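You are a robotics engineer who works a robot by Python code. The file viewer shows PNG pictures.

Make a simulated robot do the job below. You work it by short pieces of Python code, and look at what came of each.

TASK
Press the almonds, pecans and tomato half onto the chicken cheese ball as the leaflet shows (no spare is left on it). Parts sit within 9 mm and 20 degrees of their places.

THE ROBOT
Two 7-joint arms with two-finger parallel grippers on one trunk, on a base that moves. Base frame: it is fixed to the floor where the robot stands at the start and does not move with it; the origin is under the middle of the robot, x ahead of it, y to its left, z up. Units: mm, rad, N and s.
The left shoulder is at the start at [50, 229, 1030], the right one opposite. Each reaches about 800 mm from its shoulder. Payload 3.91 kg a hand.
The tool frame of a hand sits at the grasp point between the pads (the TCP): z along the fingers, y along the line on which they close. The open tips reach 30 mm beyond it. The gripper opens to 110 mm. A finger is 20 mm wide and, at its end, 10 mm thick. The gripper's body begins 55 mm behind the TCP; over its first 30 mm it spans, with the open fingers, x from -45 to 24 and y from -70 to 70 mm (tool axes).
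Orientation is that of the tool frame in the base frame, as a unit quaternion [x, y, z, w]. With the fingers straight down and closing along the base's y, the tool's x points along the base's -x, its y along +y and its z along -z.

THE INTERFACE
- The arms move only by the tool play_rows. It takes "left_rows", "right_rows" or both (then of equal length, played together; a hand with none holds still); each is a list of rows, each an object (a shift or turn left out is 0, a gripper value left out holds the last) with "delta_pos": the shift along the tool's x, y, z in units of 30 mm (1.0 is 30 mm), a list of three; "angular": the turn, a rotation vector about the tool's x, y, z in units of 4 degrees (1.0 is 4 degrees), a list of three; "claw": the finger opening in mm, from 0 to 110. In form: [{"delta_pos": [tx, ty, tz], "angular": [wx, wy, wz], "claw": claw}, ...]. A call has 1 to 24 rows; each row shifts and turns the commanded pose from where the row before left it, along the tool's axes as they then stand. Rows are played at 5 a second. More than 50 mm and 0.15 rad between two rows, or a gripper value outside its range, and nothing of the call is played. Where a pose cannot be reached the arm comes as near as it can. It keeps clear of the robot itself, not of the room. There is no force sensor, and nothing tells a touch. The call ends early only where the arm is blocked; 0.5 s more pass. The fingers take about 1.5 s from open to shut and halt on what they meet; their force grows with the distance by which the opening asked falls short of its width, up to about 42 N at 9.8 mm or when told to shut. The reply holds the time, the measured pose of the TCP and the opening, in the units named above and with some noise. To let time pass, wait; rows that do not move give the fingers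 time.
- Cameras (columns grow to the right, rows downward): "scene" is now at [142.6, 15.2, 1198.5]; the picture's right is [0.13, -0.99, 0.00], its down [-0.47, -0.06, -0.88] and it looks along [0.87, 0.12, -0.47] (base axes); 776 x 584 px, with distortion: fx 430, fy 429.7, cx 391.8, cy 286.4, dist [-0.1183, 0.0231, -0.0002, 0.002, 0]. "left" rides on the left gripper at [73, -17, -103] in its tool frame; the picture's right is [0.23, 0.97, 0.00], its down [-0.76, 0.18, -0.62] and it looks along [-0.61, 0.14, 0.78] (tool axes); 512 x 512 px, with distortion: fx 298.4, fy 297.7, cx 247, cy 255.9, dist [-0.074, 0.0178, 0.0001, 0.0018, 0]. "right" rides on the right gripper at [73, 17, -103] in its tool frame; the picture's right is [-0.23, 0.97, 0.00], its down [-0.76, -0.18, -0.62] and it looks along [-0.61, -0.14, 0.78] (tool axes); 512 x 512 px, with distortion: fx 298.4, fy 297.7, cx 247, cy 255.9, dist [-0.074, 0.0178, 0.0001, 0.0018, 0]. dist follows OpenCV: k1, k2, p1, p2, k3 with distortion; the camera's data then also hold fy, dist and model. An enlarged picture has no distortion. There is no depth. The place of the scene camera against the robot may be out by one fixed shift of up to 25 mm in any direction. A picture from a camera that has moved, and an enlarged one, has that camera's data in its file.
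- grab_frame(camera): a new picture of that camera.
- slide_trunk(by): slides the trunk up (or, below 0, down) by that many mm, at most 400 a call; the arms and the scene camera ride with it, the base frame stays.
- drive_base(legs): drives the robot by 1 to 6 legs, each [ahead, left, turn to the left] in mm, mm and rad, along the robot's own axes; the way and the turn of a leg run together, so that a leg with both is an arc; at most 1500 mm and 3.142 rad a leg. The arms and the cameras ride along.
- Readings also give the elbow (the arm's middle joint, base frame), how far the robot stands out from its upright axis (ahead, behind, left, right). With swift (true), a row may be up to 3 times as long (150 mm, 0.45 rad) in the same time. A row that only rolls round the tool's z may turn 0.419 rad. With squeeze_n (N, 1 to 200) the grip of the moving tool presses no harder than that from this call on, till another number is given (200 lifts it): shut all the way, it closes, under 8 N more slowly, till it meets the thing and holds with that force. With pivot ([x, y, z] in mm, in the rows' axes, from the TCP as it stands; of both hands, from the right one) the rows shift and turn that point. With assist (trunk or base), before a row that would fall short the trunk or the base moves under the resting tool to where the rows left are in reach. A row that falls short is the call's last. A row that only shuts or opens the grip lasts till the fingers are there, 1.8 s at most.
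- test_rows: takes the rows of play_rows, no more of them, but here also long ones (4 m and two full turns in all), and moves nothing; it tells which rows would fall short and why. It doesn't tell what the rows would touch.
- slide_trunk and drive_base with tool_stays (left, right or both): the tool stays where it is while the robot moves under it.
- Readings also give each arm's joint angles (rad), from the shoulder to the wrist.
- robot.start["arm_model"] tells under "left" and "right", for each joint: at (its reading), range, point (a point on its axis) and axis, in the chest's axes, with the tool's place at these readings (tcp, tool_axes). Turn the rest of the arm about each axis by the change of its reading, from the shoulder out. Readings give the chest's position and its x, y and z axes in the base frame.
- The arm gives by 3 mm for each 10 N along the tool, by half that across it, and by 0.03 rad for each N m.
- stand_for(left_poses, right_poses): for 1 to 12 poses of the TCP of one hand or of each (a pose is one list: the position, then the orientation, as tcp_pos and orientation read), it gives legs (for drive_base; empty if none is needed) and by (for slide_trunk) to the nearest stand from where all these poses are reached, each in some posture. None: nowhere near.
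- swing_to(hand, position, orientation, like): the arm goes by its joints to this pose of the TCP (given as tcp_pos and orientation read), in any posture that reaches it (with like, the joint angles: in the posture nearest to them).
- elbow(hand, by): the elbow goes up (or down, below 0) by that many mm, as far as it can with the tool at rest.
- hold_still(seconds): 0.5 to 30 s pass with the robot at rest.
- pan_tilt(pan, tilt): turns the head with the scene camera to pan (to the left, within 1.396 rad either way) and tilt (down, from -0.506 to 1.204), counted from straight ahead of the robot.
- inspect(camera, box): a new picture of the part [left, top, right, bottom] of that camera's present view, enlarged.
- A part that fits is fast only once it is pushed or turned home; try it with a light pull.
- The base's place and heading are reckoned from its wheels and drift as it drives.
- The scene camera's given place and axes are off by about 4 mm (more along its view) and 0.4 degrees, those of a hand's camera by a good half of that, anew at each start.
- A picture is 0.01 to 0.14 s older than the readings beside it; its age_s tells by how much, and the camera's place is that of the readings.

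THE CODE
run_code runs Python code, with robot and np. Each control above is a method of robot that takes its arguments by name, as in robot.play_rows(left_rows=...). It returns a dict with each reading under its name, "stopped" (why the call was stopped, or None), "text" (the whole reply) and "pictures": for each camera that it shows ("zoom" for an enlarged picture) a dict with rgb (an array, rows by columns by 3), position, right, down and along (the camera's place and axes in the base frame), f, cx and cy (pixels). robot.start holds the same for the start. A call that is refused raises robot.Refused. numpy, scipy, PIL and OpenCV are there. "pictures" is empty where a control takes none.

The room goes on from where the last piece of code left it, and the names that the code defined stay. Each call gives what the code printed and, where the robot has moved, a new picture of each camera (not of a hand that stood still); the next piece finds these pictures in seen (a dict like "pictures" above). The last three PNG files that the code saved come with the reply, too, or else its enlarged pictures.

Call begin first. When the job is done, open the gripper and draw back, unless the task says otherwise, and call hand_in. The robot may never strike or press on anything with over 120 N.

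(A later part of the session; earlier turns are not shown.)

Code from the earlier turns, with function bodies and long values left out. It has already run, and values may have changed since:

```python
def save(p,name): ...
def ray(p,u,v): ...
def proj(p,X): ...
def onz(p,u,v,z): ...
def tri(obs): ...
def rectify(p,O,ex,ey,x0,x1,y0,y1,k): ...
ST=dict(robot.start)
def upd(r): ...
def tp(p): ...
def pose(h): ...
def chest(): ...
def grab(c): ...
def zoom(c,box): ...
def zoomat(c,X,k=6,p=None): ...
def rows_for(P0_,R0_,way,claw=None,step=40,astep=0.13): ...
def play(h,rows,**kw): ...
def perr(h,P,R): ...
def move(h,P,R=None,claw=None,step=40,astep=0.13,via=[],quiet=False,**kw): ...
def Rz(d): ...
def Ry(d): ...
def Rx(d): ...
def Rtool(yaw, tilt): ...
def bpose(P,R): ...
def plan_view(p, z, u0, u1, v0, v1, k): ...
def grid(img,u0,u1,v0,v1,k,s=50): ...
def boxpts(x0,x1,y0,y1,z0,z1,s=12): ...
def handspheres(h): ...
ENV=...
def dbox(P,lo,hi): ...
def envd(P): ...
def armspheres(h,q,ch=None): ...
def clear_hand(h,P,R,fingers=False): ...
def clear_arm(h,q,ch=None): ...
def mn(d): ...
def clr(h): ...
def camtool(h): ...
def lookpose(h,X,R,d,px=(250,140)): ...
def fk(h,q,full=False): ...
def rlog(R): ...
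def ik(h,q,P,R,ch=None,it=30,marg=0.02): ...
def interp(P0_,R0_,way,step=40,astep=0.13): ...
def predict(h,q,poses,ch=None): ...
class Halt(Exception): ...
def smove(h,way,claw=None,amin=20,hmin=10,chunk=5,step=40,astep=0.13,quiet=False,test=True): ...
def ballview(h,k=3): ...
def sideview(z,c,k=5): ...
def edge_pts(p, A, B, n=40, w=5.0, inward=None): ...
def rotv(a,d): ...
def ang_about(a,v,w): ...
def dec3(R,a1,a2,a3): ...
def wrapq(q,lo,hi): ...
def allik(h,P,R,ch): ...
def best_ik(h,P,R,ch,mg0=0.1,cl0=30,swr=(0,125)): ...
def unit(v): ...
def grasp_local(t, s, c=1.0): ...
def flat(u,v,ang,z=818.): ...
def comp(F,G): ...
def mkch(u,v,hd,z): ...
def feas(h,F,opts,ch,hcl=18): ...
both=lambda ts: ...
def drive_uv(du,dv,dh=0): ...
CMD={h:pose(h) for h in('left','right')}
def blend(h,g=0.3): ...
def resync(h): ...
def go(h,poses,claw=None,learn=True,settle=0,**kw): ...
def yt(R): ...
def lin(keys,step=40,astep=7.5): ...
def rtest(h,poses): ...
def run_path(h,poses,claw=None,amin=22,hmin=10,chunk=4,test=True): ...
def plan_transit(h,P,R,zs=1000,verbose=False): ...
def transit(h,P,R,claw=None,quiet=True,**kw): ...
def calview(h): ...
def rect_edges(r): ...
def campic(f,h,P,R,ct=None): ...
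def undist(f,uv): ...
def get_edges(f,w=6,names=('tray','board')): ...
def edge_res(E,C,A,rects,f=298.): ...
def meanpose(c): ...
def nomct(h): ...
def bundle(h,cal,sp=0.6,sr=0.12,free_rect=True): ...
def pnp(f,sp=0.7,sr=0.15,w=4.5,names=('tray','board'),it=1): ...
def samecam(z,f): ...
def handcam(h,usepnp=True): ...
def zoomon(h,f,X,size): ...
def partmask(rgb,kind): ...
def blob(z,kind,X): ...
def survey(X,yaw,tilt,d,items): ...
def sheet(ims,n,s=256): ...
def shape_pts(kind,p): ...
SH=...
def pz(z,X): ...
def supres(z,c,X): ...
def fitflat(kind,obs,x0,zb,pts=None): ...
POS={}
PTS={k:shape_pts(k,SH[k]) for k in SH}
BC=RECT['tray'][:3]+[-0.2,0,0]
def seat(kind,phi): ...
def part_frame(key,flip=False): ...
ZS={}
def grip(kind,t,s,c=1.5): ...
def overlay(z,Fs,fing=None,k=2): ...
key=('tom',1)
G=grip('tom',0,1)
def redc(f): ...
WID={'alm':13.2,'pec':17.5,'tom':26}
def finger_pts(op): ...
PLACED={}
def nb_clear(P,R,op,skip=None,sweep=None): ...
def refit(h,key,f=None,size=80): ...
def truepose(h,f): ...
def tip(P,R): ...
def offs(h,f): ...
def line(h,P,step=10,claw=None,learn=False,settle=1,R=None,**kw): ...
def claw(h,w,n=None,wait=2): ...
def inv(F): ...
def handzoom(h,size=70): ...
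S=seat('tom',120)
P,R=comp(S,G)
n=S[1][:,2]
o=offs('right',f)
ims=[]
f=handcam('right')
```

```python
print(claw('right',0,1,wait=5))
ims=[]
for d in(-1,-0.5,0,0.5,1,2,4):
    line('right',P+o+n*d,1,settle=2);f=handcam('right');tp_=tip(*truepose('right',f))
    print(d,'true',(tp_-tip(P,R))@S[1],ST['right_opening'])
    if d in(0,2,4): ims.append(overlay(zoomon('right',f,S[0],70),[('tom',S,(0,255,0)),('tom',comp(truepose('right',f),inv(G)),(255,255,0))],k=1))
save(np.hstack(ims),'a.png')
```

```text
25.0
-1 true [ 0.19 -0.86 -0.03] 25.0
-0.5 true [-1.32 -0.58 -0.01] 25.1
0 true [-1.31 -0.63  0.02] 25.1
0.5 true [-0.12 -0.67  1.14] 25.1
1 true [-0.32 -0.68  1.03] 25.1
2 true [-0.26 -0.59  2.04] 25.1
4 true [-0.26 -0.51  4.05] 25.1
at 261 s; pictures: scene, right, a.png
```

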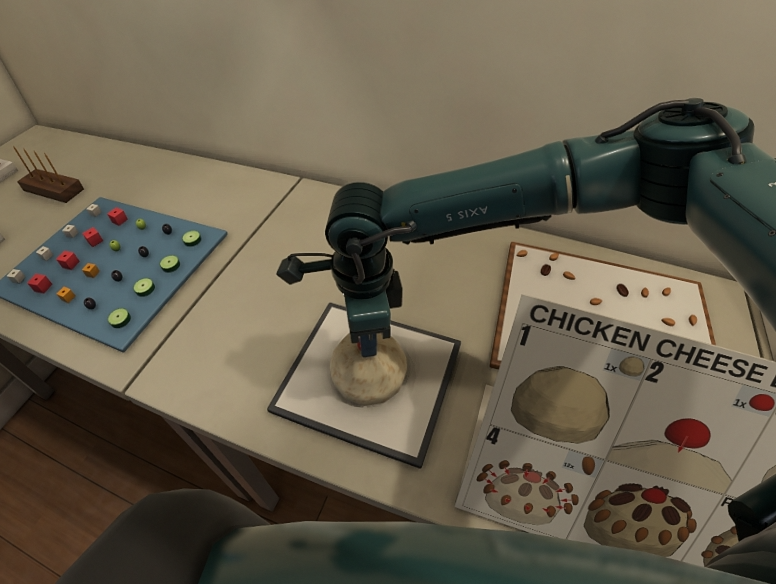

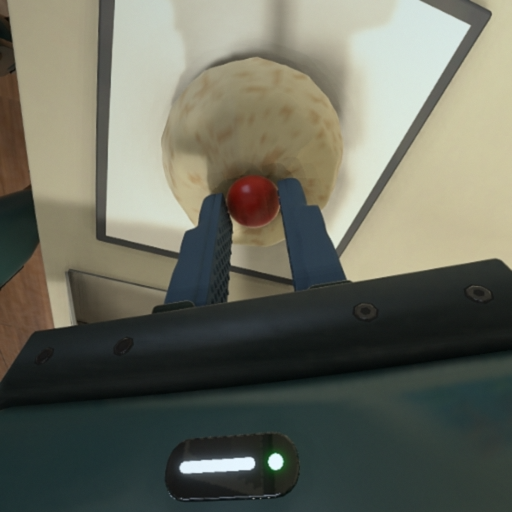

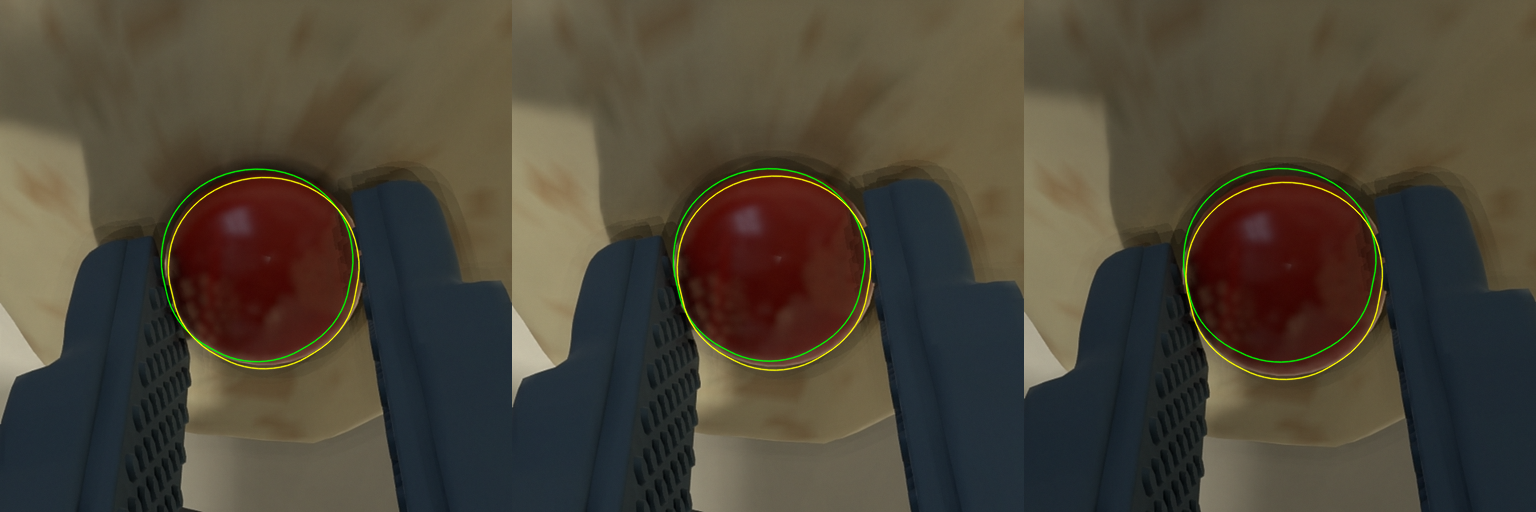

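```python
print(claw('right',0,22,wait=4))
line('right',P+o+n*0,2,settle=1);line('right',P+o+n*-6,2,settle=8);line('right',P+o+n*-1,2,settle=2)
print(claw('right',38,wait=2));line('right',P+o+n*1.5,2,settle=2)
def shot(kind,S,size=70):
    f=handcam('right');return overlay(zoomon('right',f,S[0],size),[(kind,S,(0,255,0))],k=1)
ims=[shot('tom',S)]
line('right',P+o+n*1.5+R[:,1]*2.5,2,settle=2)
print('side test',claw('right',0,1,wait=10));ims.append(shot('tom',S))
print(claw('right',38,wait=2));ims.append(shot('tom',S))
save(np.hstack(ims),'a.png')
```

```text
23.8
38.3
side test 24.6
38.1
at 273 s; pictures: scene, right, a.png
```

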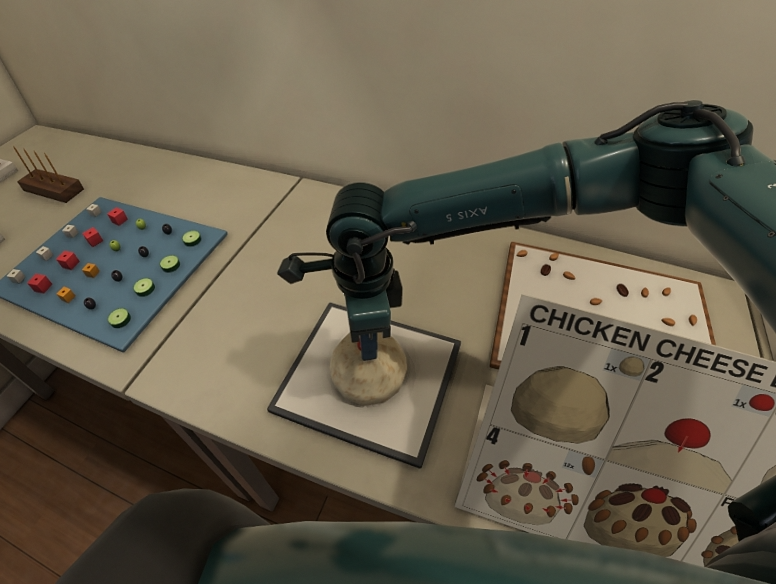

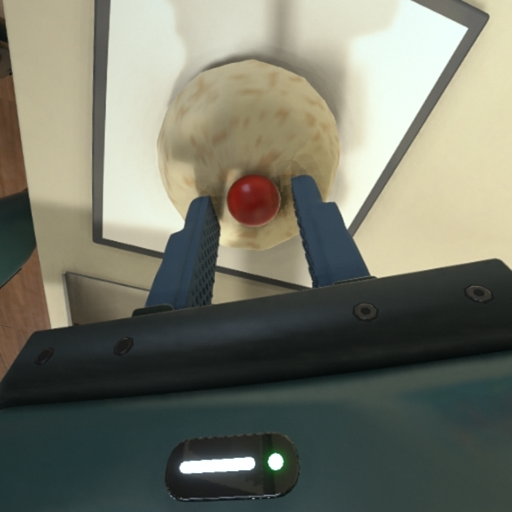

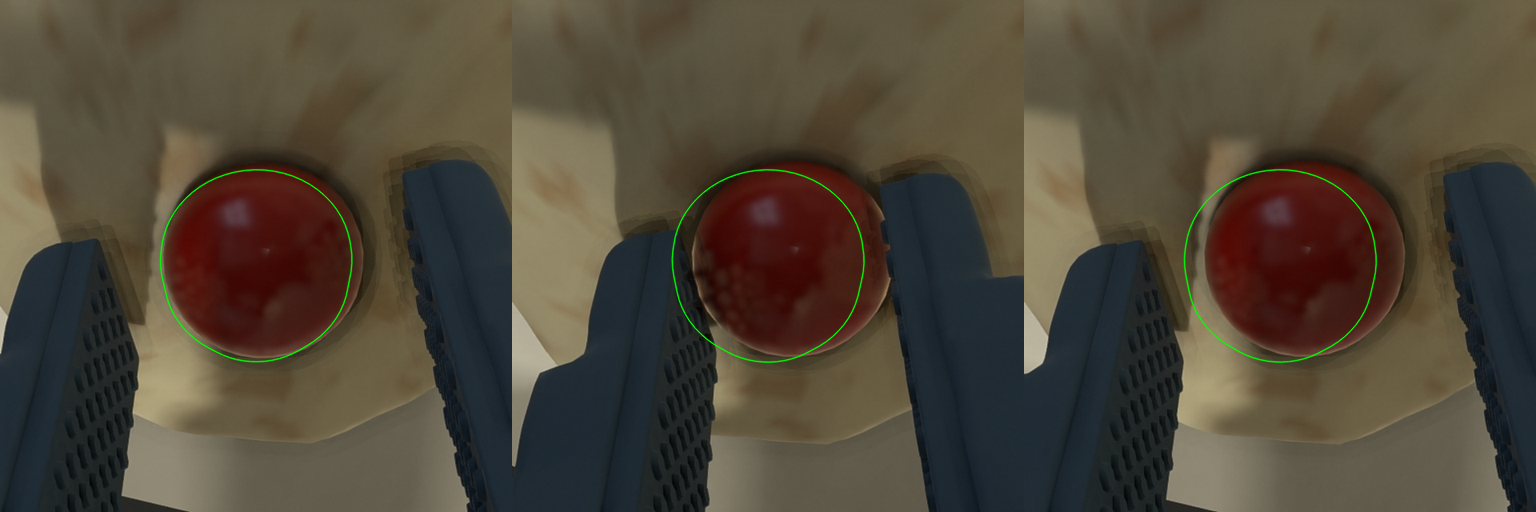

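```python
line('right',P+o+n*1.5+R[:,1]*-0.5,2,settle=2);print(claw('right',0,1,wait=10));print(claw('right',38,20,wait=2))
line('right',P+o+n*25,8);claw('right',0,20)
for d in(16,14,13,12,10,8,6):
    line('right',P+o+n*d,2,settle=4);f=handcam('right');print(d,'true',(tip(*truepose('right',f))-tip(P,R))@S[1])
    t_=((tip(*truepose('right',f))-tip(P,R))@S[1])[2]
    if t_-d>5.5: break
upd(robot.hold_still(seconds=2))
line('right',P+o+n*25,4);claw('right',38);line('right',P+o+n*1.5,8)
ims=[shot('tom',S)]
line('right',P+o+n*1.5+R[:,1]*-3,2,settle=2)
print('side test',claw('right',0,1,wait=10));ims.append(shot('tom',S))
print(claw('right',38,wait=2));ims.append(shot('tom',S))
save(np.hstack(ims),'a.png')
```

```text
24.2
38.2
16 true [-0.24 -0.66 16.15]
14 true [-0.2  -0.62 13.75]
13 true [-0.14 -0.59 12.74]
12 true [-0.18 -0.55 11.71]
10 true [-0.12 -0.44 10.72]
8 true [-0.12 -0.52 10.61]
6 true [-0.09 -0.6  10.55]
side test 23.7
37.9
at 302 s; pictures: scene, right, a.png
```

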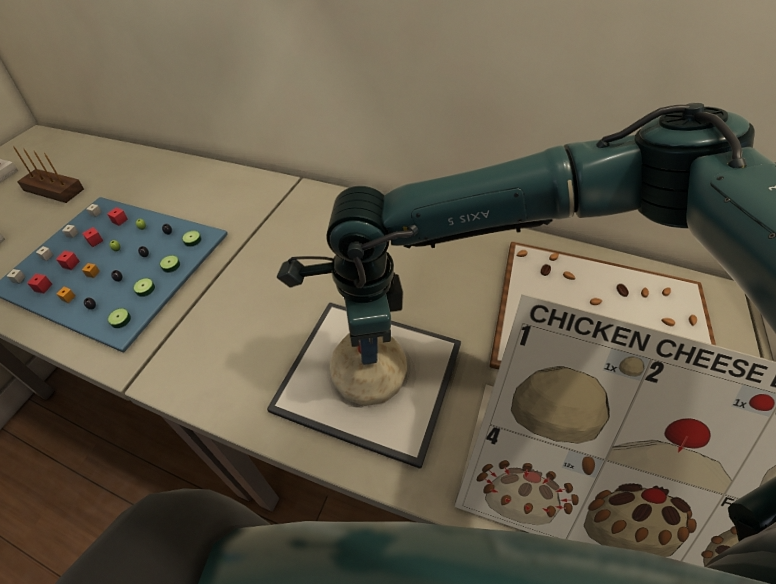

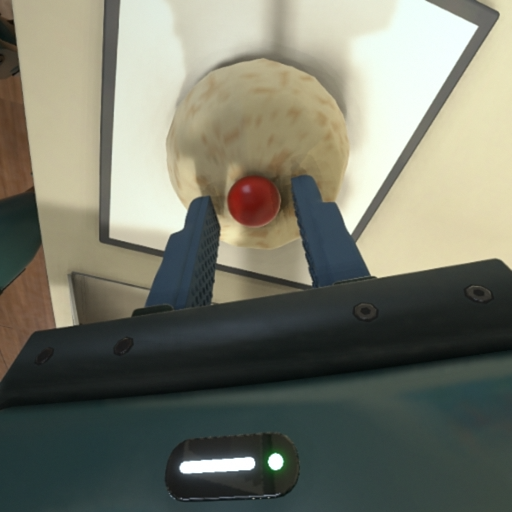

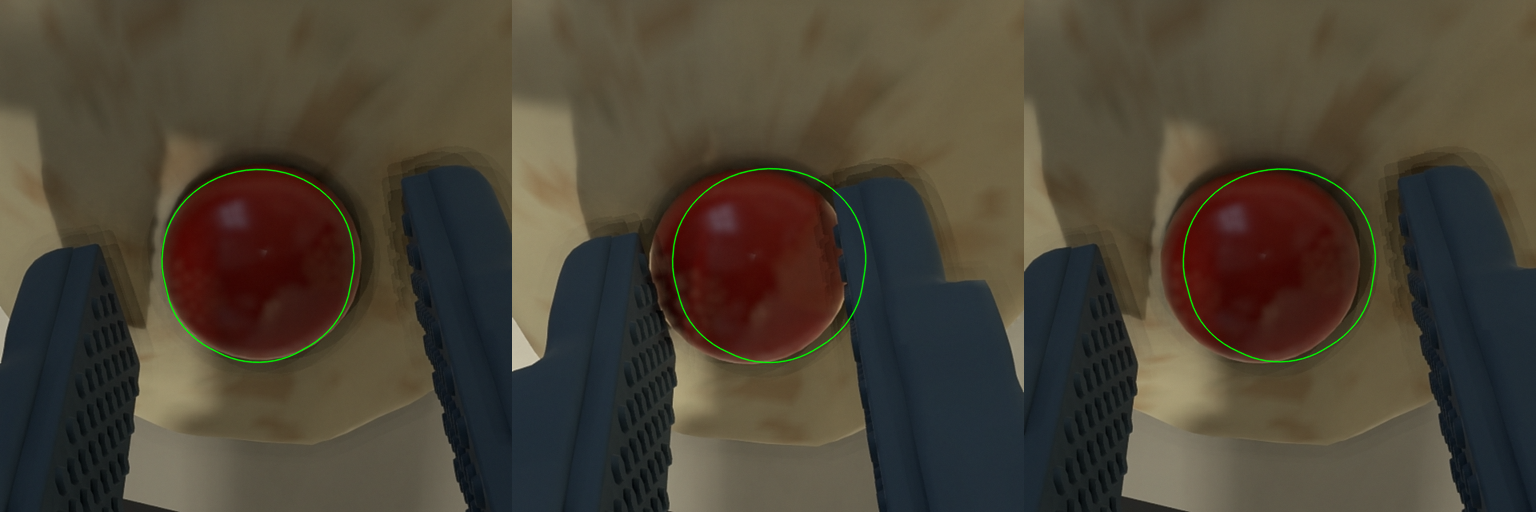

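```python
line('right',P+o+n*1.5+R[:,1]*-0.3,2,settle=2);print(claw('right',0,1,wait=10));print(claw('right',38,20,wait=2))
line('right',P+o+n*25,8);claw('right',0,20)
line('right',P+o+n*12,4,settle=1);line('right',P+o+n*5,1.5,settle=10);f=handcam('right');print((tip(*truepose('right',f))-tip(P,R))@S[1])
line('right',P+o+n*14,1.5);line('right',P+o+n*45,10,claw=40)
PLACED[('tom',1)]=S
ims=[shot('tom',S,140)]
save(np.hstack(ims),'a.png')
ch=chest()
for k in range(1,8):
    print(k,POS['pec',k],[(fl,t,s,round(nb_clear(*comp(part_frame(('pec',k),fl),grip('pec',t,s)),27,('pec',k)))) for fl in(0,1) for t,s in feas('right',part_frame(('pec',k),fl),[(15,1),(25,1),(35,1)],ch)])
for ph in range(-150,180,60):
    out=[]
    for t,s in [(15,1),(25,1),(35,1),(25,-1),(35,-1)]:
        Pq,Rq=comp(seat('pec',ph),grip('pec',t,s));ob=best_ik('right',Pq,Rq,ch)
        out.append((t,s,mn(clear_hand('right',Pq,Rq))[1],None if ob is None else (round(ob[1].max(),2),round(ob[2].max()))))
    print(ph,out)
```

```text
23.3
38.3
[ 0.25 -0.48 10.72]
1 [ 836.72 -300.     16.27] [(1, 15, 1, 48), (1, 25, 1, 45), (1, 35, 1, 42)]
2 [ 910.62 -336.73    2.61] [(0, 15, 1, 35), (0, 25, 1, 35), (1, 15, 1, 41)]
3 [1005.36 -295.79  -11.22] [(0, 15, 1, 8), (0, 25, 1, 9), (0, 35, 1, 9)]
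4 [ 894.21 -414.31   48.36] [(0, 15, 1, 16), (1, 15, 1, 8), (1, 25, 1, 8), (1, 35, 1, 10)]
5 [ 808.43 -446.48   62.34] [(1, 15, 1, 12), (1, 25, 1, 12), (1, 35, 1, 12)]
6 [ 846.47 -525.69    9.55] [(1, 15, 1, 27), (1, 25, 1, 27), (1, 35, 1, 25)]
7 [1006.06 -440.25   27.64] [(0, 15, 1, 12), (0, 25, 1, 13), (0, 35, 1, 13)]
-150 [(15, 1, 65.7, (np.float64(0.53), 72)), (25, 1, 73.3, (np.float64(0.57), 82)), (35, 1, 72.8, (np.float64(0.72), 87)), (25, -1, 73.3, (np.float64(0.57), 82)), (35, -1, 74.4, (np.float64(0.72), 87))]
-90 [(15, 1, -5.1, None), (25, 1, 5.6, (np.float64(0.37), 40)), (35, 1, 27.9, (np.float64(0.63), 71)), (25, -1, 48.7, (np.float64(0.37), 40)), (35, -1, 74.4, (np.float64(0.63), 71))]
-30 [(15, 1, 82.3, (np.float64(0.86), 75)), (25, 1, 78.4, (np.float64(0.82), 78)), (35, 1, 72.8, (np.float64(0.77), 84)), (25, -1, 79.0, (np.float64(0.82), 78)), (35, -1, 74.4, (np.float64(0.77), 84))]
30 [(15, 1, 82.3, (np.float64(0.62), 103)), (25, 1, 78.4, (np.float64(0.7), 107)), (35, 1, 72.8, (np.float64(0.78), 102)), (25, -1, 79.0, (np.float64(0.7), 107)), (35, -1, 74.4, (np.float64(0.78), 102))]
90 [(15, 1, 82.3, (np.float64(0.51), 135)), (25, 1, 78.4, (np.float64(0.65), 133)), (35, 1, 72.8, (np.float64(0.76), 113)), (25, -1, 79.0, (np.float64(0.65), 133)), (35, -1, 74.4, (np.float64(0.76), 113))]
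150 [(15, 1, 82.3, (np.float64(0.58), 146)), (25, 1, 78.4, (np.float64(0.65), 124)), (35, 1, 72.8, (np.float64(0.73), 108)), (25, -1, 79.0, (np.float64(0.65), 124)), (35, -1, 74.4, (np.float64(0.73), 108))]
at 318 s; pictures: scene, right, a.png
```

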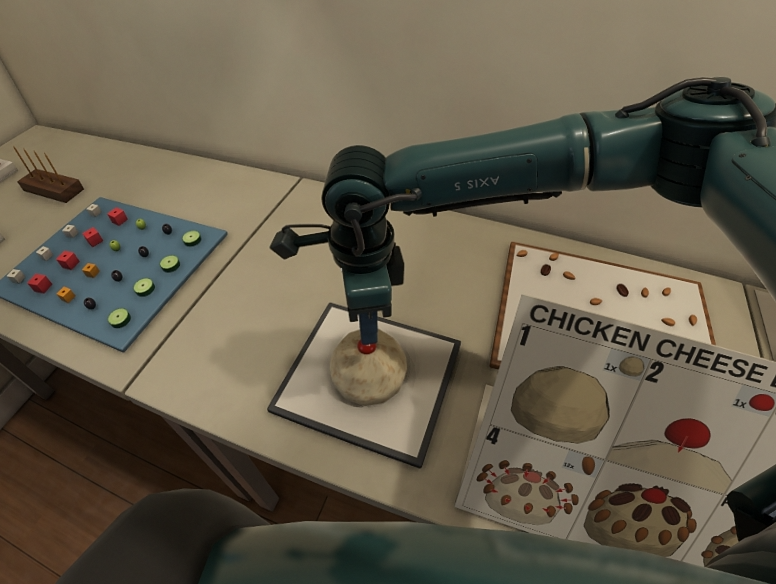

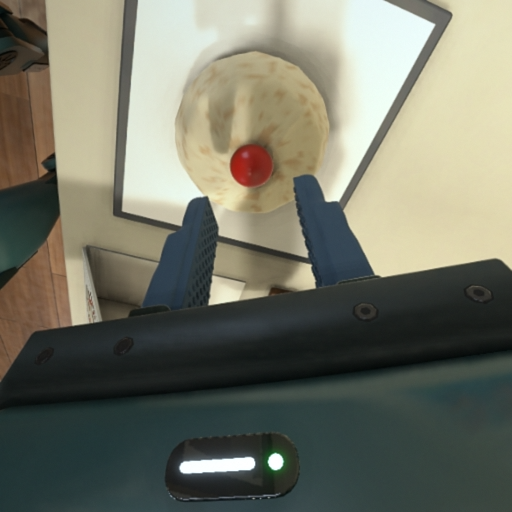

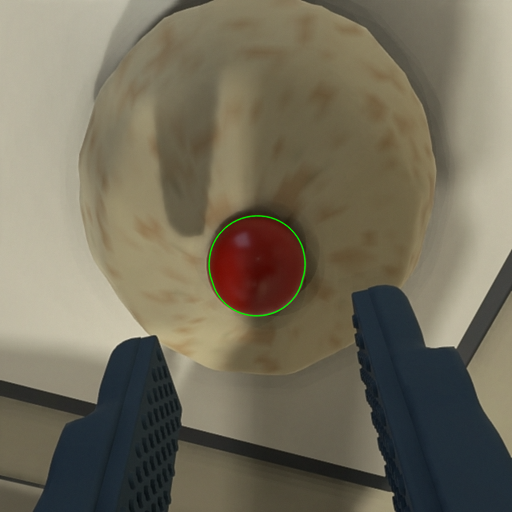

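```python
SH['tom'][4]=13;PTS['tom']=shape_pts('tom',SH['tom'])
HELD={}
def goto_lin(h,P,R,step=15,astep=5,claw=None,hmin=8,amin=22):
    y0,t0_=yt(CMD[h][1]);y1,t1=yt(R);y1=y0+(y1-y0+180)%360-180
    return run_path(h,lin([(CMD[h][0],y0,t0_),(P,y1,t1)],step,astep),claw,hmin=hmin,amin=amin)
def pick(key,t,s=1,flip=False,h='right',c=1.5,sq=25,look=True,hmin=8):
    kind=key[0];G=grip(kind,t,s,c);op=WID[kind]+9;up=np.array([0,0,1.])
    P,R=comp(part_frame(key,flip),G)
    transit(h,P+up*60,R,claw=48)
    for it in range(3):
        P,R=comp(part_frame(key,flip),G);goto_lin(h,P+up*26,R,step=12,hmin=hmin);go(h,[CMD[h]],settle=1)
        f=handcam(h)
        if not look: z=zoomon(h,f,part_frame(key)[0],80);break
        z,x,r=refit(h,key,f)
        if x is None or r>0.7: save(z,'a.png');raise Halt(f'part not found {x} {r}')
        d=x-POS[key];print(key,'refit',d,round(r,2),'pnp',f['dx'][:3]);POS[key]=x
        if np.hypot(d[0],d[1])<3 and abs(d[2])<8: break
    P,R=comp(part_frame(key,flip),G);o=offs(h,f);nc=nb_clear(P,R,op,key,[0,0,15])
    if nc<2.5: raise Halt(f'neighbour {nc}')
    wa=predict(h,ST[h+'_joint angles'],[(P,R)])[0]
    if wa[1]<18: raise Halt(f'arm {wa}')
    line(h,P+o+up*14,6,claw=op,R=R,settle=4);line(h,P+o+up*2.5,4,settle=2)
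    f=handcam(h);o=0.5*o+0.5*offs(h,f);line(h,P+o,2.5,settle=2)
    f=handcam(h);e=tip(*truepose(h,f))-tip(P,R)
    w=claw(h,0,sq,wait=3);f=handcam(h);T=truepose(h,f);Fp=part_frame(key,flip)
    line(h,P+o+up*6,3,settle=0);line(h,P+o+up*30,8);w2=ST[h+'_opening']
    Gt=comp(inv(Fp),T);Gt=(np.array([Gt[0][0],0,Gt[0][2]]),G[1])
    hz=handzoom(h,60);img=overlay(hz,[(kind,inv(Gt),(0,255,0))],k=1)
    print('picked',key,'err',e,'open',w,w2,'nb',round(nc,1),'dG',Gt[0]-G[0],clr(h))
    if not WID[kind]-4<w2<WID[kind]+1.5: save(img,'a.png');raise Halt('grip width')
    HELD[h]=dict(key=key,G=Gt,t=t,s=s,sq=sq,hz=hz,src=POS.pop(key));return img
img=pick(('pec',1),25,1,flip=True);save(img,'a.png')
```

```text
('pec', 1) refit [ 0.41  0.87 -0.28] 0.18 pnp [-0.11  0.33  0.1 ]
picked ('pec', 1) err [-0.32 -0.39 -0.73] open 16.5 16.5 nb 45.3 dG [ 0.51  0.   -0.76] ('arm', ('leaf', 76.4), 'hand', ('gus', 65.6))
at 329 s; pictures: scene, right, a.png
```

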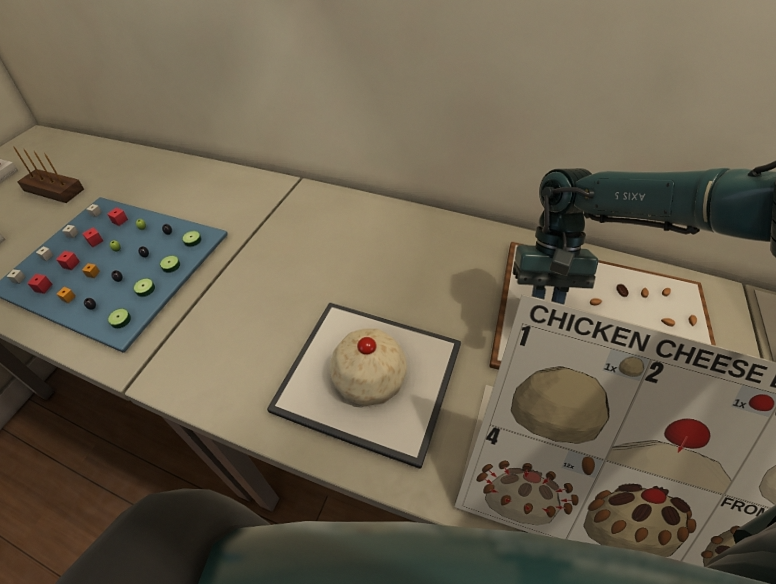

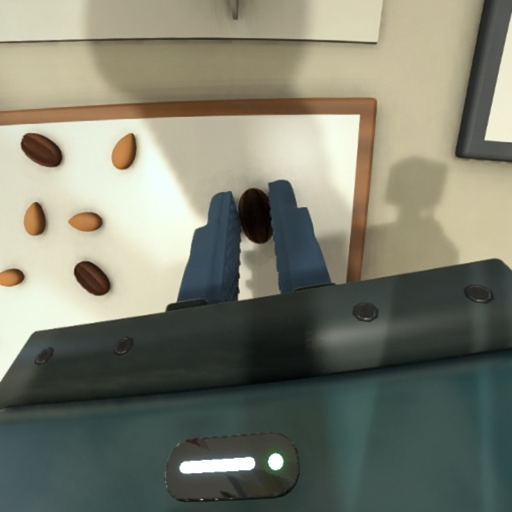

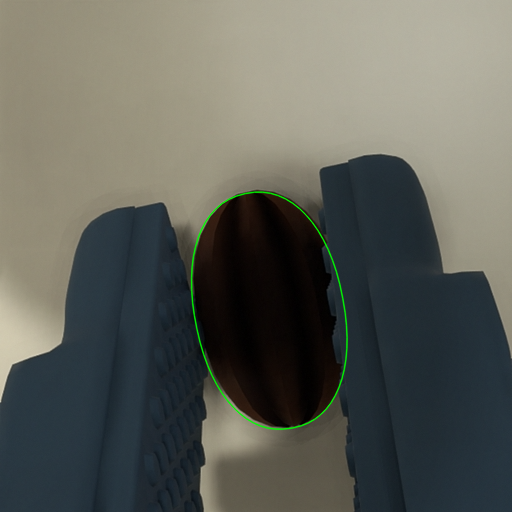

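```python
def approach(phi,h='right',pre=7):
    Hd=HELD[h];kind=Hd['key'][0];S=seat(kind,phi);P,R=comp(S,Hd['G']);n=S[1][:,2];up=np.array([0,0,1.])
    out=unit(n+up*0.6)
    transit(h,P+n*pre+out*25+up*25,R)
    goto_lin(h,P+n*pre+out*14,R,step=12);line(h,P+n*pre,5,learn=True,settle=2)
    f=handcam(h);o=offs(h,f);Hd.update(S=S,P=P,R=R,n=n,o=o,phi=phi);return f
def rel(h='right'):
    Hd=HELD[h];f=handcam(h);return (tip(*truepose(h,f))-tip(Hd['P'],Hd['R']))@Hd['S'][1],f
def tomc(f,h='right'):
    z=zoomon(h,f,BC+[0,0,80],60);c=blob(z,'tom',BC+[0,0,80])
    return fitflat('tom',[(z,c)],(BC[0],BC[1],0),BC[2]+76,PTS['tom'])
f=approach(90);Hd=HELD['right'];P,R,n,o,S=[Hd[k] for k in('P','R','n','o','S')];print(o,f['dx'],tomc(f))
ims=[overlay(zoomon('right',f,S[0],100),[('pec',S,(0,255,0))],k=1)]
for d in(3,1.5,0,-1,-2,-3):
    line('right',P+o+n*d,2,settle=2);e,f=rel();print(d,e,ST['right_opening'])
    if d in(0,-3): ims.append(overlay(zoomon('right',f,S[0],100),[('pec',S,(0,255,0))],k=1))
print(tomc(f))
save(np.hstack(ims),'a.png')
```

```text
[ 0.1  -1.14  0.51] [-0.23  0.66 -0.36 -0.02 -0.07  0.02] (array([683.34, -65.77,   7.97]), np.float64(2.041801388538617))
3 [-0.57  0.01  3.21] 16.4
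1.5 [-0.69 -0.12  1.77] 16.4
0 [-0.5   0.14  0.41] 16.4
-1 [-0.56  0.26  0.64] 16.4
-2 [-0.7   0.29  0.58] 16.4
-3 [-0.69  0.27  0.56] 16.4
(array([683.35, -65.9 ,  31.15]), np.float64(1.977085364934519))
at 341 s; pictures: scene, right, a.png
```

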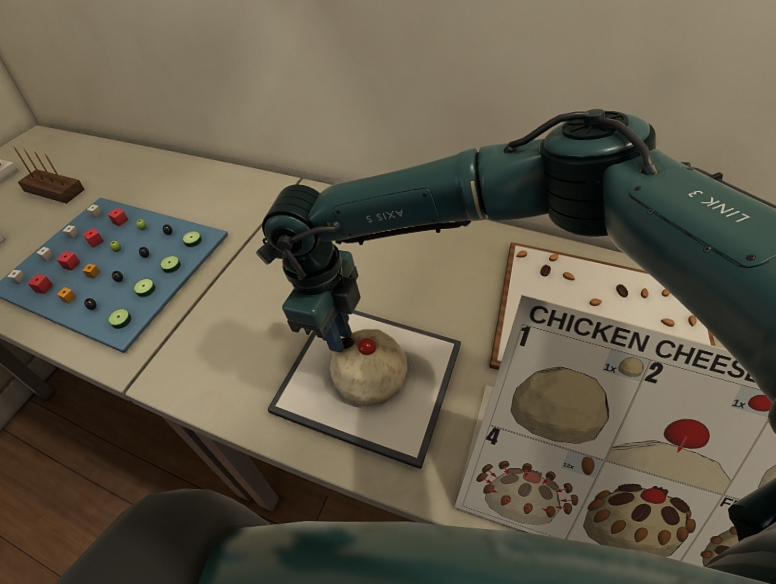

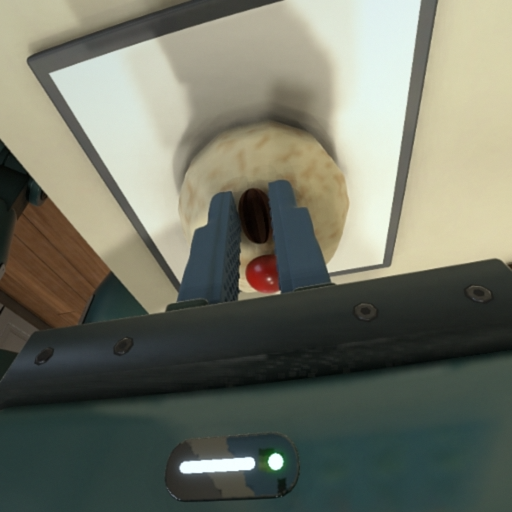

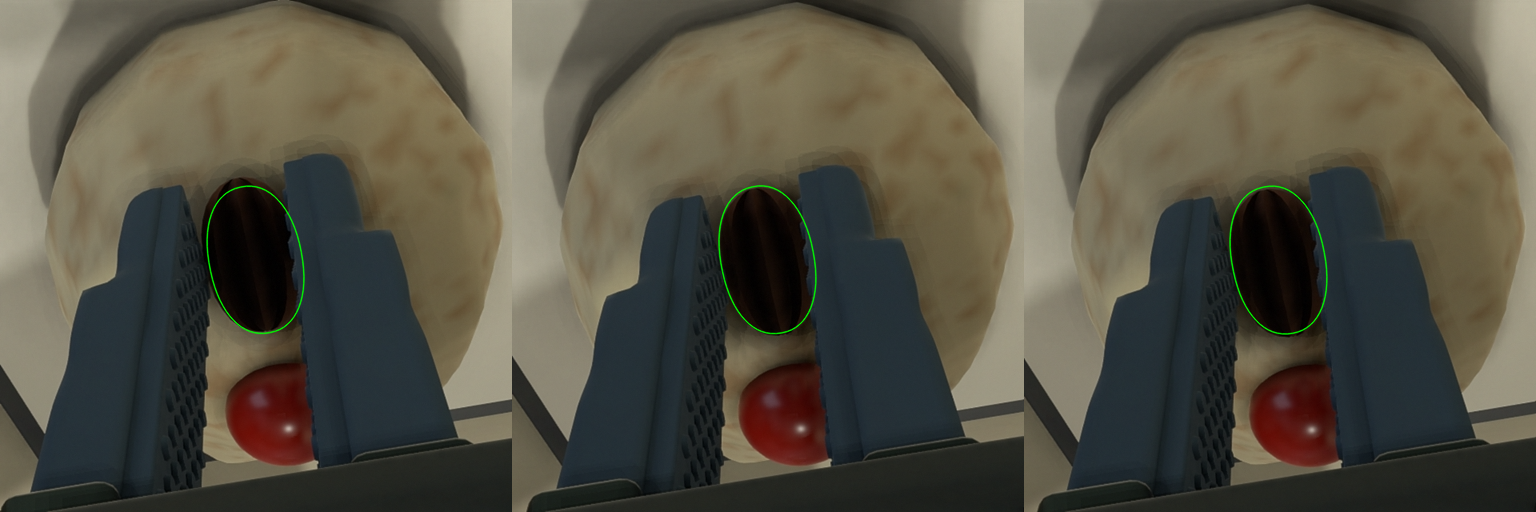

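```python
line('right',P+o+n*-4,2,settle=6);line('right',P+o+n*-1,2,settle=2);print(rel()[0])
print(claw('right',25,wait=2),rel()[0]);line('right',P+o+n*2.5,2,settle=2)
ims=[shot('pec',S,60)]
upd(robot.hold_still(seconds=3));ims.append(shot('pec',S,60))
line('right',P+o+n*2.5+R[:,1]*2,2,settle=2);print('side test',claw('right',0,1,wait=10));ims.append(shot('pec',S,60))
print(claw('right',26,wait=2));ims.append(shot('pec',S,60))
save(sheet(ims,4,384),'a.png')
```

```text
[-0.58  0.36  0.5 ]
25.5 [-1.68 -0.48 -1.43]
side test 0.0
25.7
at 355 s; pictures: scene, right, a.png
```

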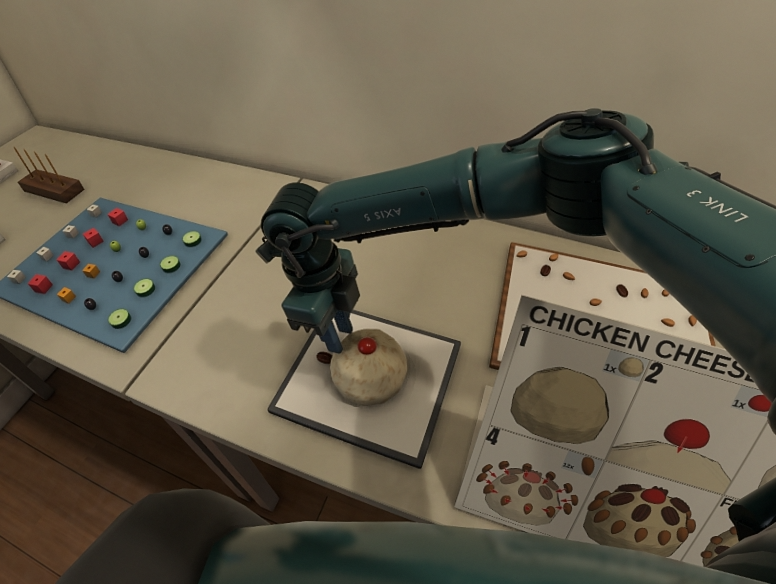

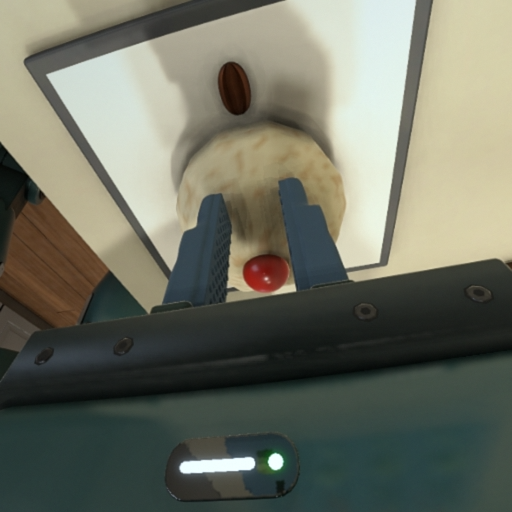

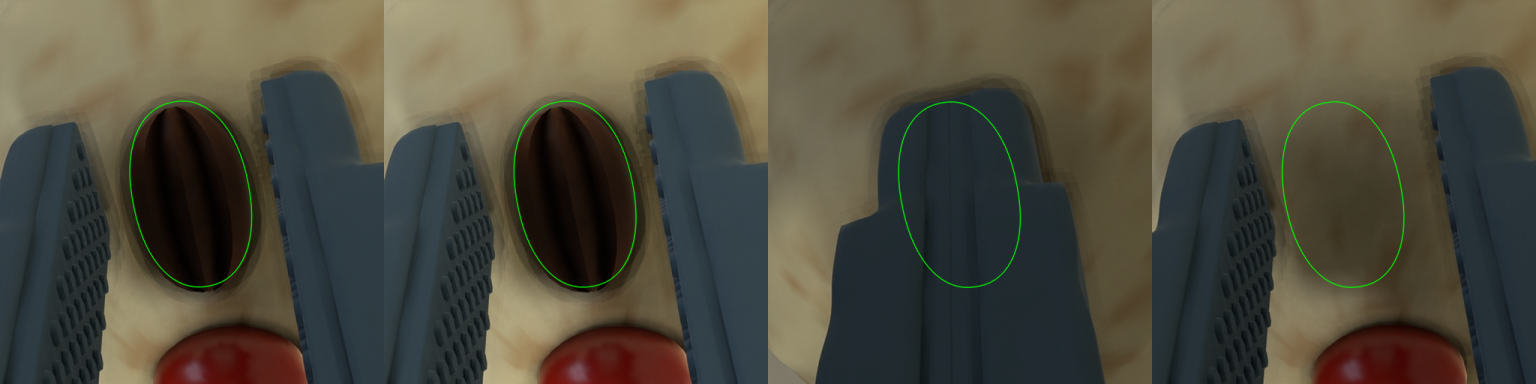

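```python
line('right',P+n*15+[0,0,25],10,claw=48)
f=handcam('right');key=('pec',1);ZS[key]=BC[2]
z0=tp(seen['right']);X=onz(z0,234,88,BC[2]+4);print(X)
POS[key]=np.array([X[0],X[1],-90]);z,x,r=refit('right',key,f);print(x,r);POS[key]=x
save(overlay(z,[('pec',part_frame(key),(0,255,0))],k=1),'a.png')
del HELD['right']
for fl in(0,1):
    Pq,Rq=comp(part_frame(key,fl),grip('pec',25,1));ob=best_ik('right',Pq,Rq,chest());print(fl,clear_hand('right',Pq,Rq,True),None if ob is None else ob[1].max())
```

```text
[690.62  14.   816.67]
[685.89  10.47 -89.98] 0.2140475682662162
0 {'leaf': 205.63163623692304, 'gus': 273.001885753413, 'mill': 704.6681377846663, 'wall': 387.1120043670169, 'table': -0.8298643338932834, 'ball': -1.7905435988215572} None
1 {'leaf': 113.14689866556779, 'gus': 180.45613488329283, 'mill': 609.6438192412862, 'wall': 387.083365938166, 'table': -0.8298643338932834, 'ball': -15.380262245929181} 0.20611022998428918
at 356 s; pictures: scene, right, a.png
```

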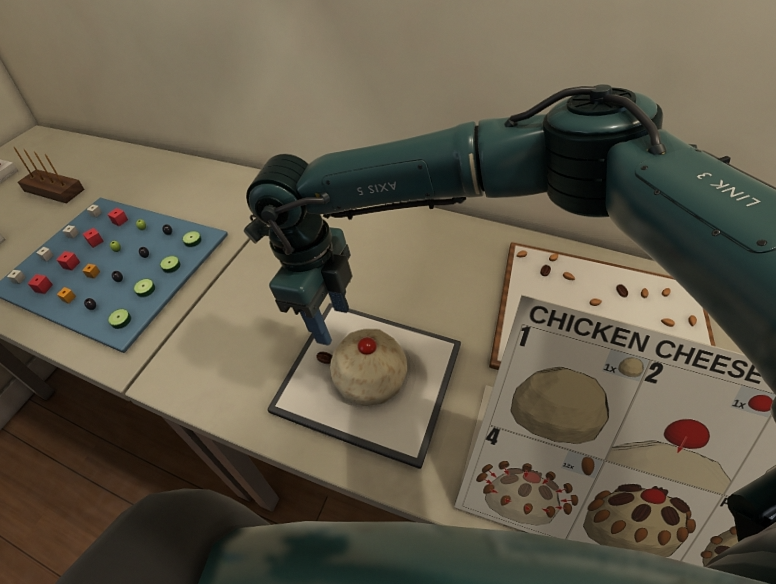

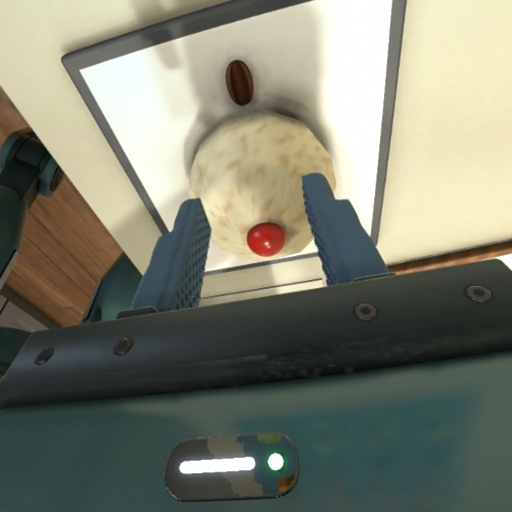

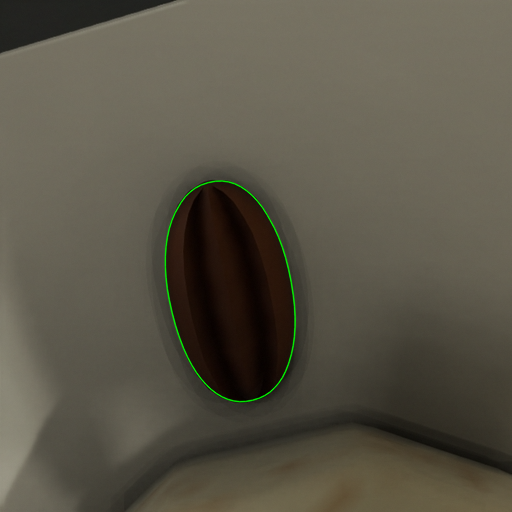

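```python
ENV['tz']=812.
Pq,Rq=comp(part_frame(key),grip('pec',10,1));ob=best_ik('right',Pq,Rq,chest());print(None if ob is None else ob[1].max())
img=pick(key,10,1,look=False);ZS.pop(key)
def press(h='right',depth=4.5,ease=1.5,verbose=False):
    Hd=HELD[h];P,R,n,o,S=[Hd[k] for k in('P','R','n','o','S')];kind=Hd['key'][0]
    line(h,P+o+n*2.5,2.5,settle=2);e,f=rel(h);o=o-S[1]@(e-[0,0,2.5])*0.7;Hd['o']=o
    d=2.5;log=[]
    while d>-9:
        d-=1.5;line(h,P+o+n*d,2,settle=2);e,f=rel(h);log.append((d,*np.round(e,1)))
        if e[2]-d>depth-1.2: break
    dc=e[2];line(h,P+o+n*(dc-depth),2,settle=5);e2,f=rel(h)
    im1=overlay(zoomon(h,f,S[0],70),[(kind,S,(0,255,0))],k=1)
    line(h,P+o+n*(dc-ease),2,settle=1)
    w=ST[h+'_opening'];claw(h,Hd.get('rel',WID[kind]+5),wait=2);e3,f=rel(h)
    line(h,P+o+n*(dc+5),2,settle=0);line(h,P+o+n*(dc+14)+[0,0,4],4,settle=1)
    f=handcam(h);z=zoomon(h,f,S[0],70);im2=overlay(z,[(kind,S,(0,255,0))],k=1)
    print('pressed',Hd['key'],Hd['phi'],'contact',e.round(1),'full',e2.round(1),'released',e3.round(1),'w',w,clr(h))
    if verbose: print(log)
    Sx=(S[0]+S[1]@e2,S[1]);PLACED[(kind,Hd['phi'])]=Sx;del HELD[h]
    line(h,P+o+n*(dc+22)+[0,0,25],10,settle=0)
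    return [im1,im2]
approach(-30);ims=press(verbose=True)
save(np.hstack([img]+ims),'a.png')
```

```text
0.4489090712368596
Traceback (most recent call last):
  File "code56", line 4, in <module>
    img=pick(key,10,1,look=False);ZS.pop(key)
  File "code52", line 10, in pick
    transit(h,P+up*60,R,claw=48)
    ~~~~~~~^^^^^^^^^^^^^^^^^^^^^
  File "code35", line 69, in transit
    lo=run_path(h,plan_transit(h,P,R,**kw),claw,test=False)
                  ~~~~~~~~~~~~^^^^^^^^^^^^
  File "code35", line 67, in plan_transit
    raise Halt('no transit')
Halt: no transit
at 356 s; pictures: none, as the robot has not moved
```

```python
print(yt(CMD['right'][1]),yt(Rq),ST['right_joint angles']);ob=best_ik('right',Pq+[0,0,60],Rq,chest());print(ob[0],ob[3])
try: plan_transit('right',Pq+[0,0,60],Rq,verbose=True)
except Halt as e: print(e)
```

```text
(np.float64(-89.44329845605856), np.float64(9.033642457819468)) (np.float64(-269.9795692260078), np.float64(-10.0)) [1.401, 0.26, -1.792, 1.29, -1.632, 1.433, 0.176]
[[ 1.63 -0.05 -2.46  1.06  2.16 -1.04 -0.  ]
 [ 1.59 -0.01 -2.37  1.06  2.06 -1.08  0.03]
 [ 1.55  0.02 -2.28  1.06  1.96 -1.13  0.05]
 [ 1.51  0.05 -2.18  1.06  1.86 -1.18  0.07]
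 [ 1.47  0.08 -2.09  1.06  1.77 -1.24  0.09]
 [ 1.42  0.1  -1.99  1.06  1.67 -1.29  0.09]
 [ 1.37  0.12 -1.9   1.06  1.58 -1.34  0.1 ]
 [ 1.32  0.14 -1.8   1.06  1.49 -1.4   0.1 ]
 [ 1.27  0.15 -1.7   1.06  1.4  -1.45  0.09]
 [ 1.22  0.15 -1.6   1.06  1.32 -1.5   0.08]] [42. 48. 54. 60. 66. 72. 78. 84. 90. 96.]
179 2 ('leaf', 66.5) 12.6 0.306
179 4 ('leaf', 97.5) 17.2 0.189
179 5 ('leaf', 96.9) 17.2 0.212
179 6 ('leaf', 97.5) 17.2 0.294
-181 2 ('leaf', -20.3) 12.4 0.001
-181 4 ('leaf', 63.8) 17.2 0.205
-181 5 ('leaf', 45.6) 17.2 0.278
-181 6 ('leaf', -21.9) 17.2 0.168
no transit
at 356 s; pictures: none, as the robot has not moved
```

```python
img=pick(key,10,-1,look=True);ZS.pop(key)
def press(h='right',depth=4.5,ease=1.5,verbose=False):
    Hd=HELD[h];P,R,n,o,S=[Hd[k] for k in('P','R','n','o','S')];kind=Hd['key'][0]
    line(h,P+o+n*2.5,2.5,settle=2);e,f=rel(h);o=o-S[1]@(e-[0,0,2.5])*0.7;Hd['o']=o
    d=2.5;log=[]
    while d>-9:
        d-=1.5;line(h,P+o+n*d,2,settle=2);e,f=rel(h);log.append((d,*[float(x) for x in np.round(e,1)]))
        if e[2]-d>depth-1.5: break
    dc=e[2];line(h,P+o+n*(dc-depth),2,settle=5);e2,f=rel(h)
    im1=overlay(zoomon(h,f,S[0],70),[(kind,S,(0,255,0))],k=1)
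    line(h,P+o+n*(dc-ease),2,settle=1)
    w=ST[h+'_opening'];claw(h,Hd.get('rel',WID[kind]+5),wait=2);e3,f=rel(h)
    line(h,P+o+n*(dc+5),2,settle=0);line(h,P+o+n*(dc+14)+[0,0,4],4,settle=1)
    f=handcam(h);z=zoomon(h,f,S[0],70);im2=overlay(z,[(kind,S,(0,255,0))],k=1)
    print('pressed',Hd['key'],Hd['phi'],'contact',e.round(1),'full',e2.round(1),'released',e3.round(1),'w',w,clr(h))
    if verbose: print(log)
    Sx=(S[0]+S[1]@e2,S[1]);PLACED[(kind,Hd['phi'])]=Sx;del HELD[h]
    line(h,P+o+n*(dc+22)+[0,0,25],10,settle=0)
    return [im1,im2]
save(img,'a.png')
approach(-30);ims=press(verbose=True)
save(np.hstack([img]+ims),'a.png')
```

```text
('pec', 1) refit [-0.11 -0.04 -0.01] 0.19 pnp [-0.18  0.68 -0.1 ]
picked ('pec', 1) err [-0.76  0.44 -0.15] open 16.2 16.2 nb 59.0 dG [-0.41  0.   -0.19] ('arm', ('leaf', 44.4), 'hand', ('ball', 55.3))
pressed ('pec', 1) -30 contact [-0.8  0.2  0.2] full [-0.9  0.2  0.2] released [-0.3  0.1 -0.6] w 16.1 ('arm', ('leaf', 60.7), 'hand', ('leaf', 87.4))
[(1.0, -0.1, -0.0, 0.9), (-0.5, -0.7, 0.6, 0.5), (-2.0, -0.8, 0.2, 0.0), (-3.5, -0.8, 0.2, 0.2)]
at 381 s; pictures: scene, right, a.png
```

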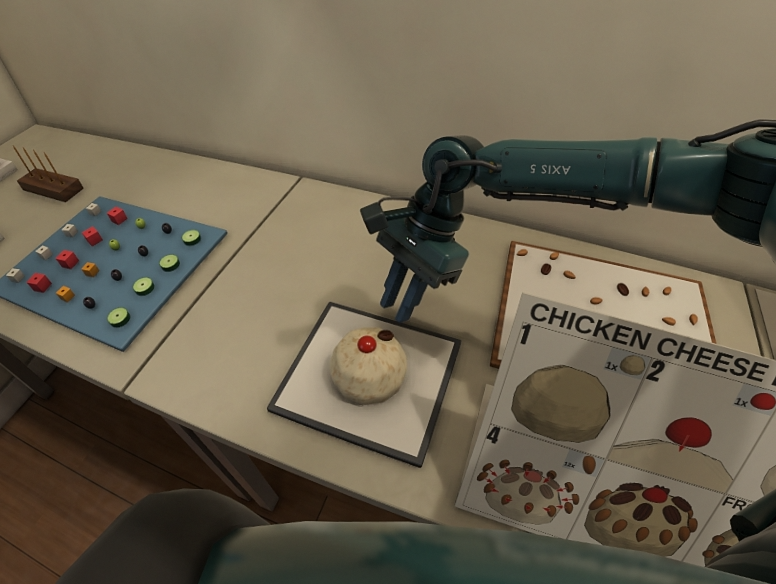

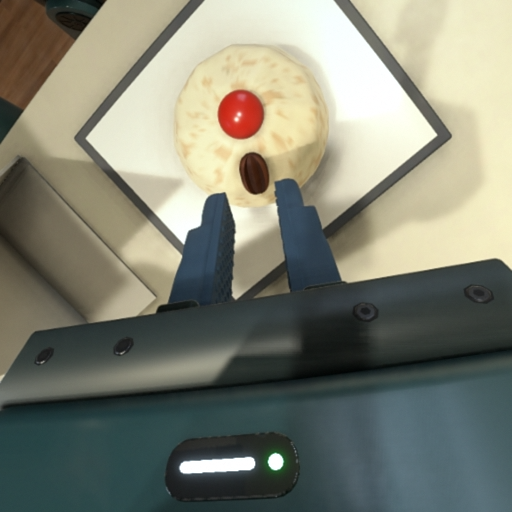

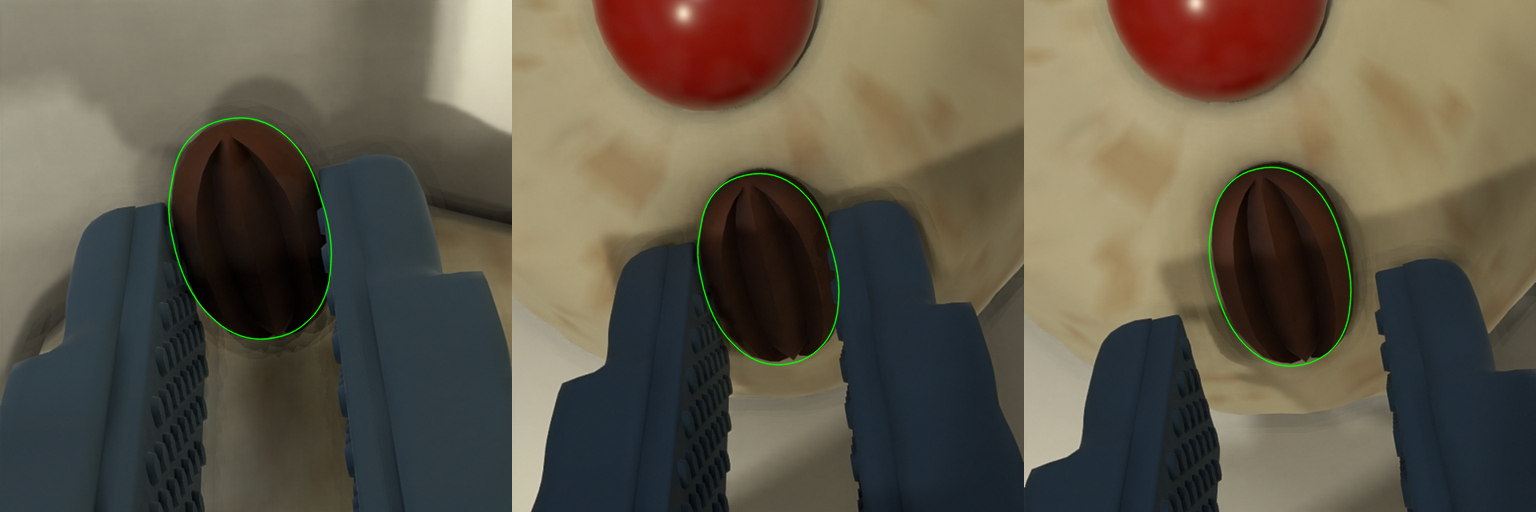

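```python
def natmarg(h,P,R):
    o=best_ik(h,P,R,chest(),mg0=0.0,cl0=20)
    if o is None: return -1
    Q,mg,cl,sw=o;ok=(Q[:,5]>0)&(sw>40)&(sw<90)
    if not ok.any(): return -1
    m7=3.0-np.abs(Q[ok,6]);return round(float(np.median(np.minimum(mg[ok]+0.3,m7))),2)
def report(key,flip,t,phi):
    out=[]
    for s in(1,-1):
        G=grip(key[0],t,s);a=comp(part_frame(key,flip),G);b=comp(seat(key[0],phi),G)
        out.append((s,natmarg('right',*a),natmarg('right',*b),mn(clear_hand('right',*a)),mn(clear_hand('right',*b))))
    print(key,phi,t,out)
jobs=[(('pec',2),0,25,90),(('pec',4),1,25,-150),(('pec',6),1,25,30),(('pec',5),1,25,150),(('pec',3),0,35,-90)]
for j in jobs: report(*j)
sv=dict(PLACED)
for ph in range(-150,180,60): PLACED[('pec',ph)]=seat('pec',ph)
for ph in range(-165,180,30): PLACED[('alm',ph)]=seat('alm',ph)
al={k:PLACED.pop(k) for k in list(PLACED) if k[0]=='alm'}
print('pec room',[(t,op,round(nb_clear(*comp(seat('pec',30),grip('pec',t,1,-0.5)),op,('pec',30),seat('pec',30)[1][:,2]*15),1)) for t in(25,35) for op in(17,22.5)])
PLACED.update(al)
print('alm room',[(t,op,round(nb_clear(*comp(seat('alm',45),grip('alm',t,1,0.5)),op,('alm',45),seat('alm',45)[1][:,2]*15),1)) for t in(35,45,55,62) for op in(12.5,16,18)])
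PLACED.clear();PLACED.update(sv)
```

```text
('pec', 2) 90 25 [(1, 0.77, 0.72, ('gus', 48.7), ('ball', 78.4)), (-1, 0.77, 0.03, ('gus', 34.3), ('ball', 79.0))]
('pec', 4) -150 25 [(1, 0.03, 0.62, ('table', 66.2), ('leaf', 73.3)), (-1, 0.8, 0.62, ('table', 75.0), ('leaf', 73.3))]
('pec', 6) 30 25 [(1, 0.04, 0.73, ('table', 66.2), ('ball', 78.4)), (-1, 0.88, 0.73, ('table', 75.0), ('ball', 79.0))]
('pec', 5) 150 25 [(1, -1, 0.68, ('gus', 28.4), ('ball', 78.4)), (-1, 0.85, 0.37, ('gus', 28.4), ('ball', 79.0))]
('pec', 3) -90 35 [(1, 0.69, 0.2, ('table', 53.3), ('leaf', 27.9)), (-1, 0.69, 0.65, ('table', 58.5), ('ball', 74.4))]
pec room [(25, 17, 9.0), (25, 22.5, 7.6), (35, 17, 9.6), (35, 22.5, 8.1)]
alm room [(35, 12.5, 5.6), (35, 16, 3.9), (35, 18, 3.0), (45, 12.5, 5.8), (45, 16, 4.1), (45, 18, 3.1), (55, 12.5, 5.9), (55, 16, 4.3), (55, 18, 3.4), (62, 12.5, 5.8), (62, 16, 4.2), (62, 18, 3.4)]
at 381 s; pictures: none, as the robot has not moved
```

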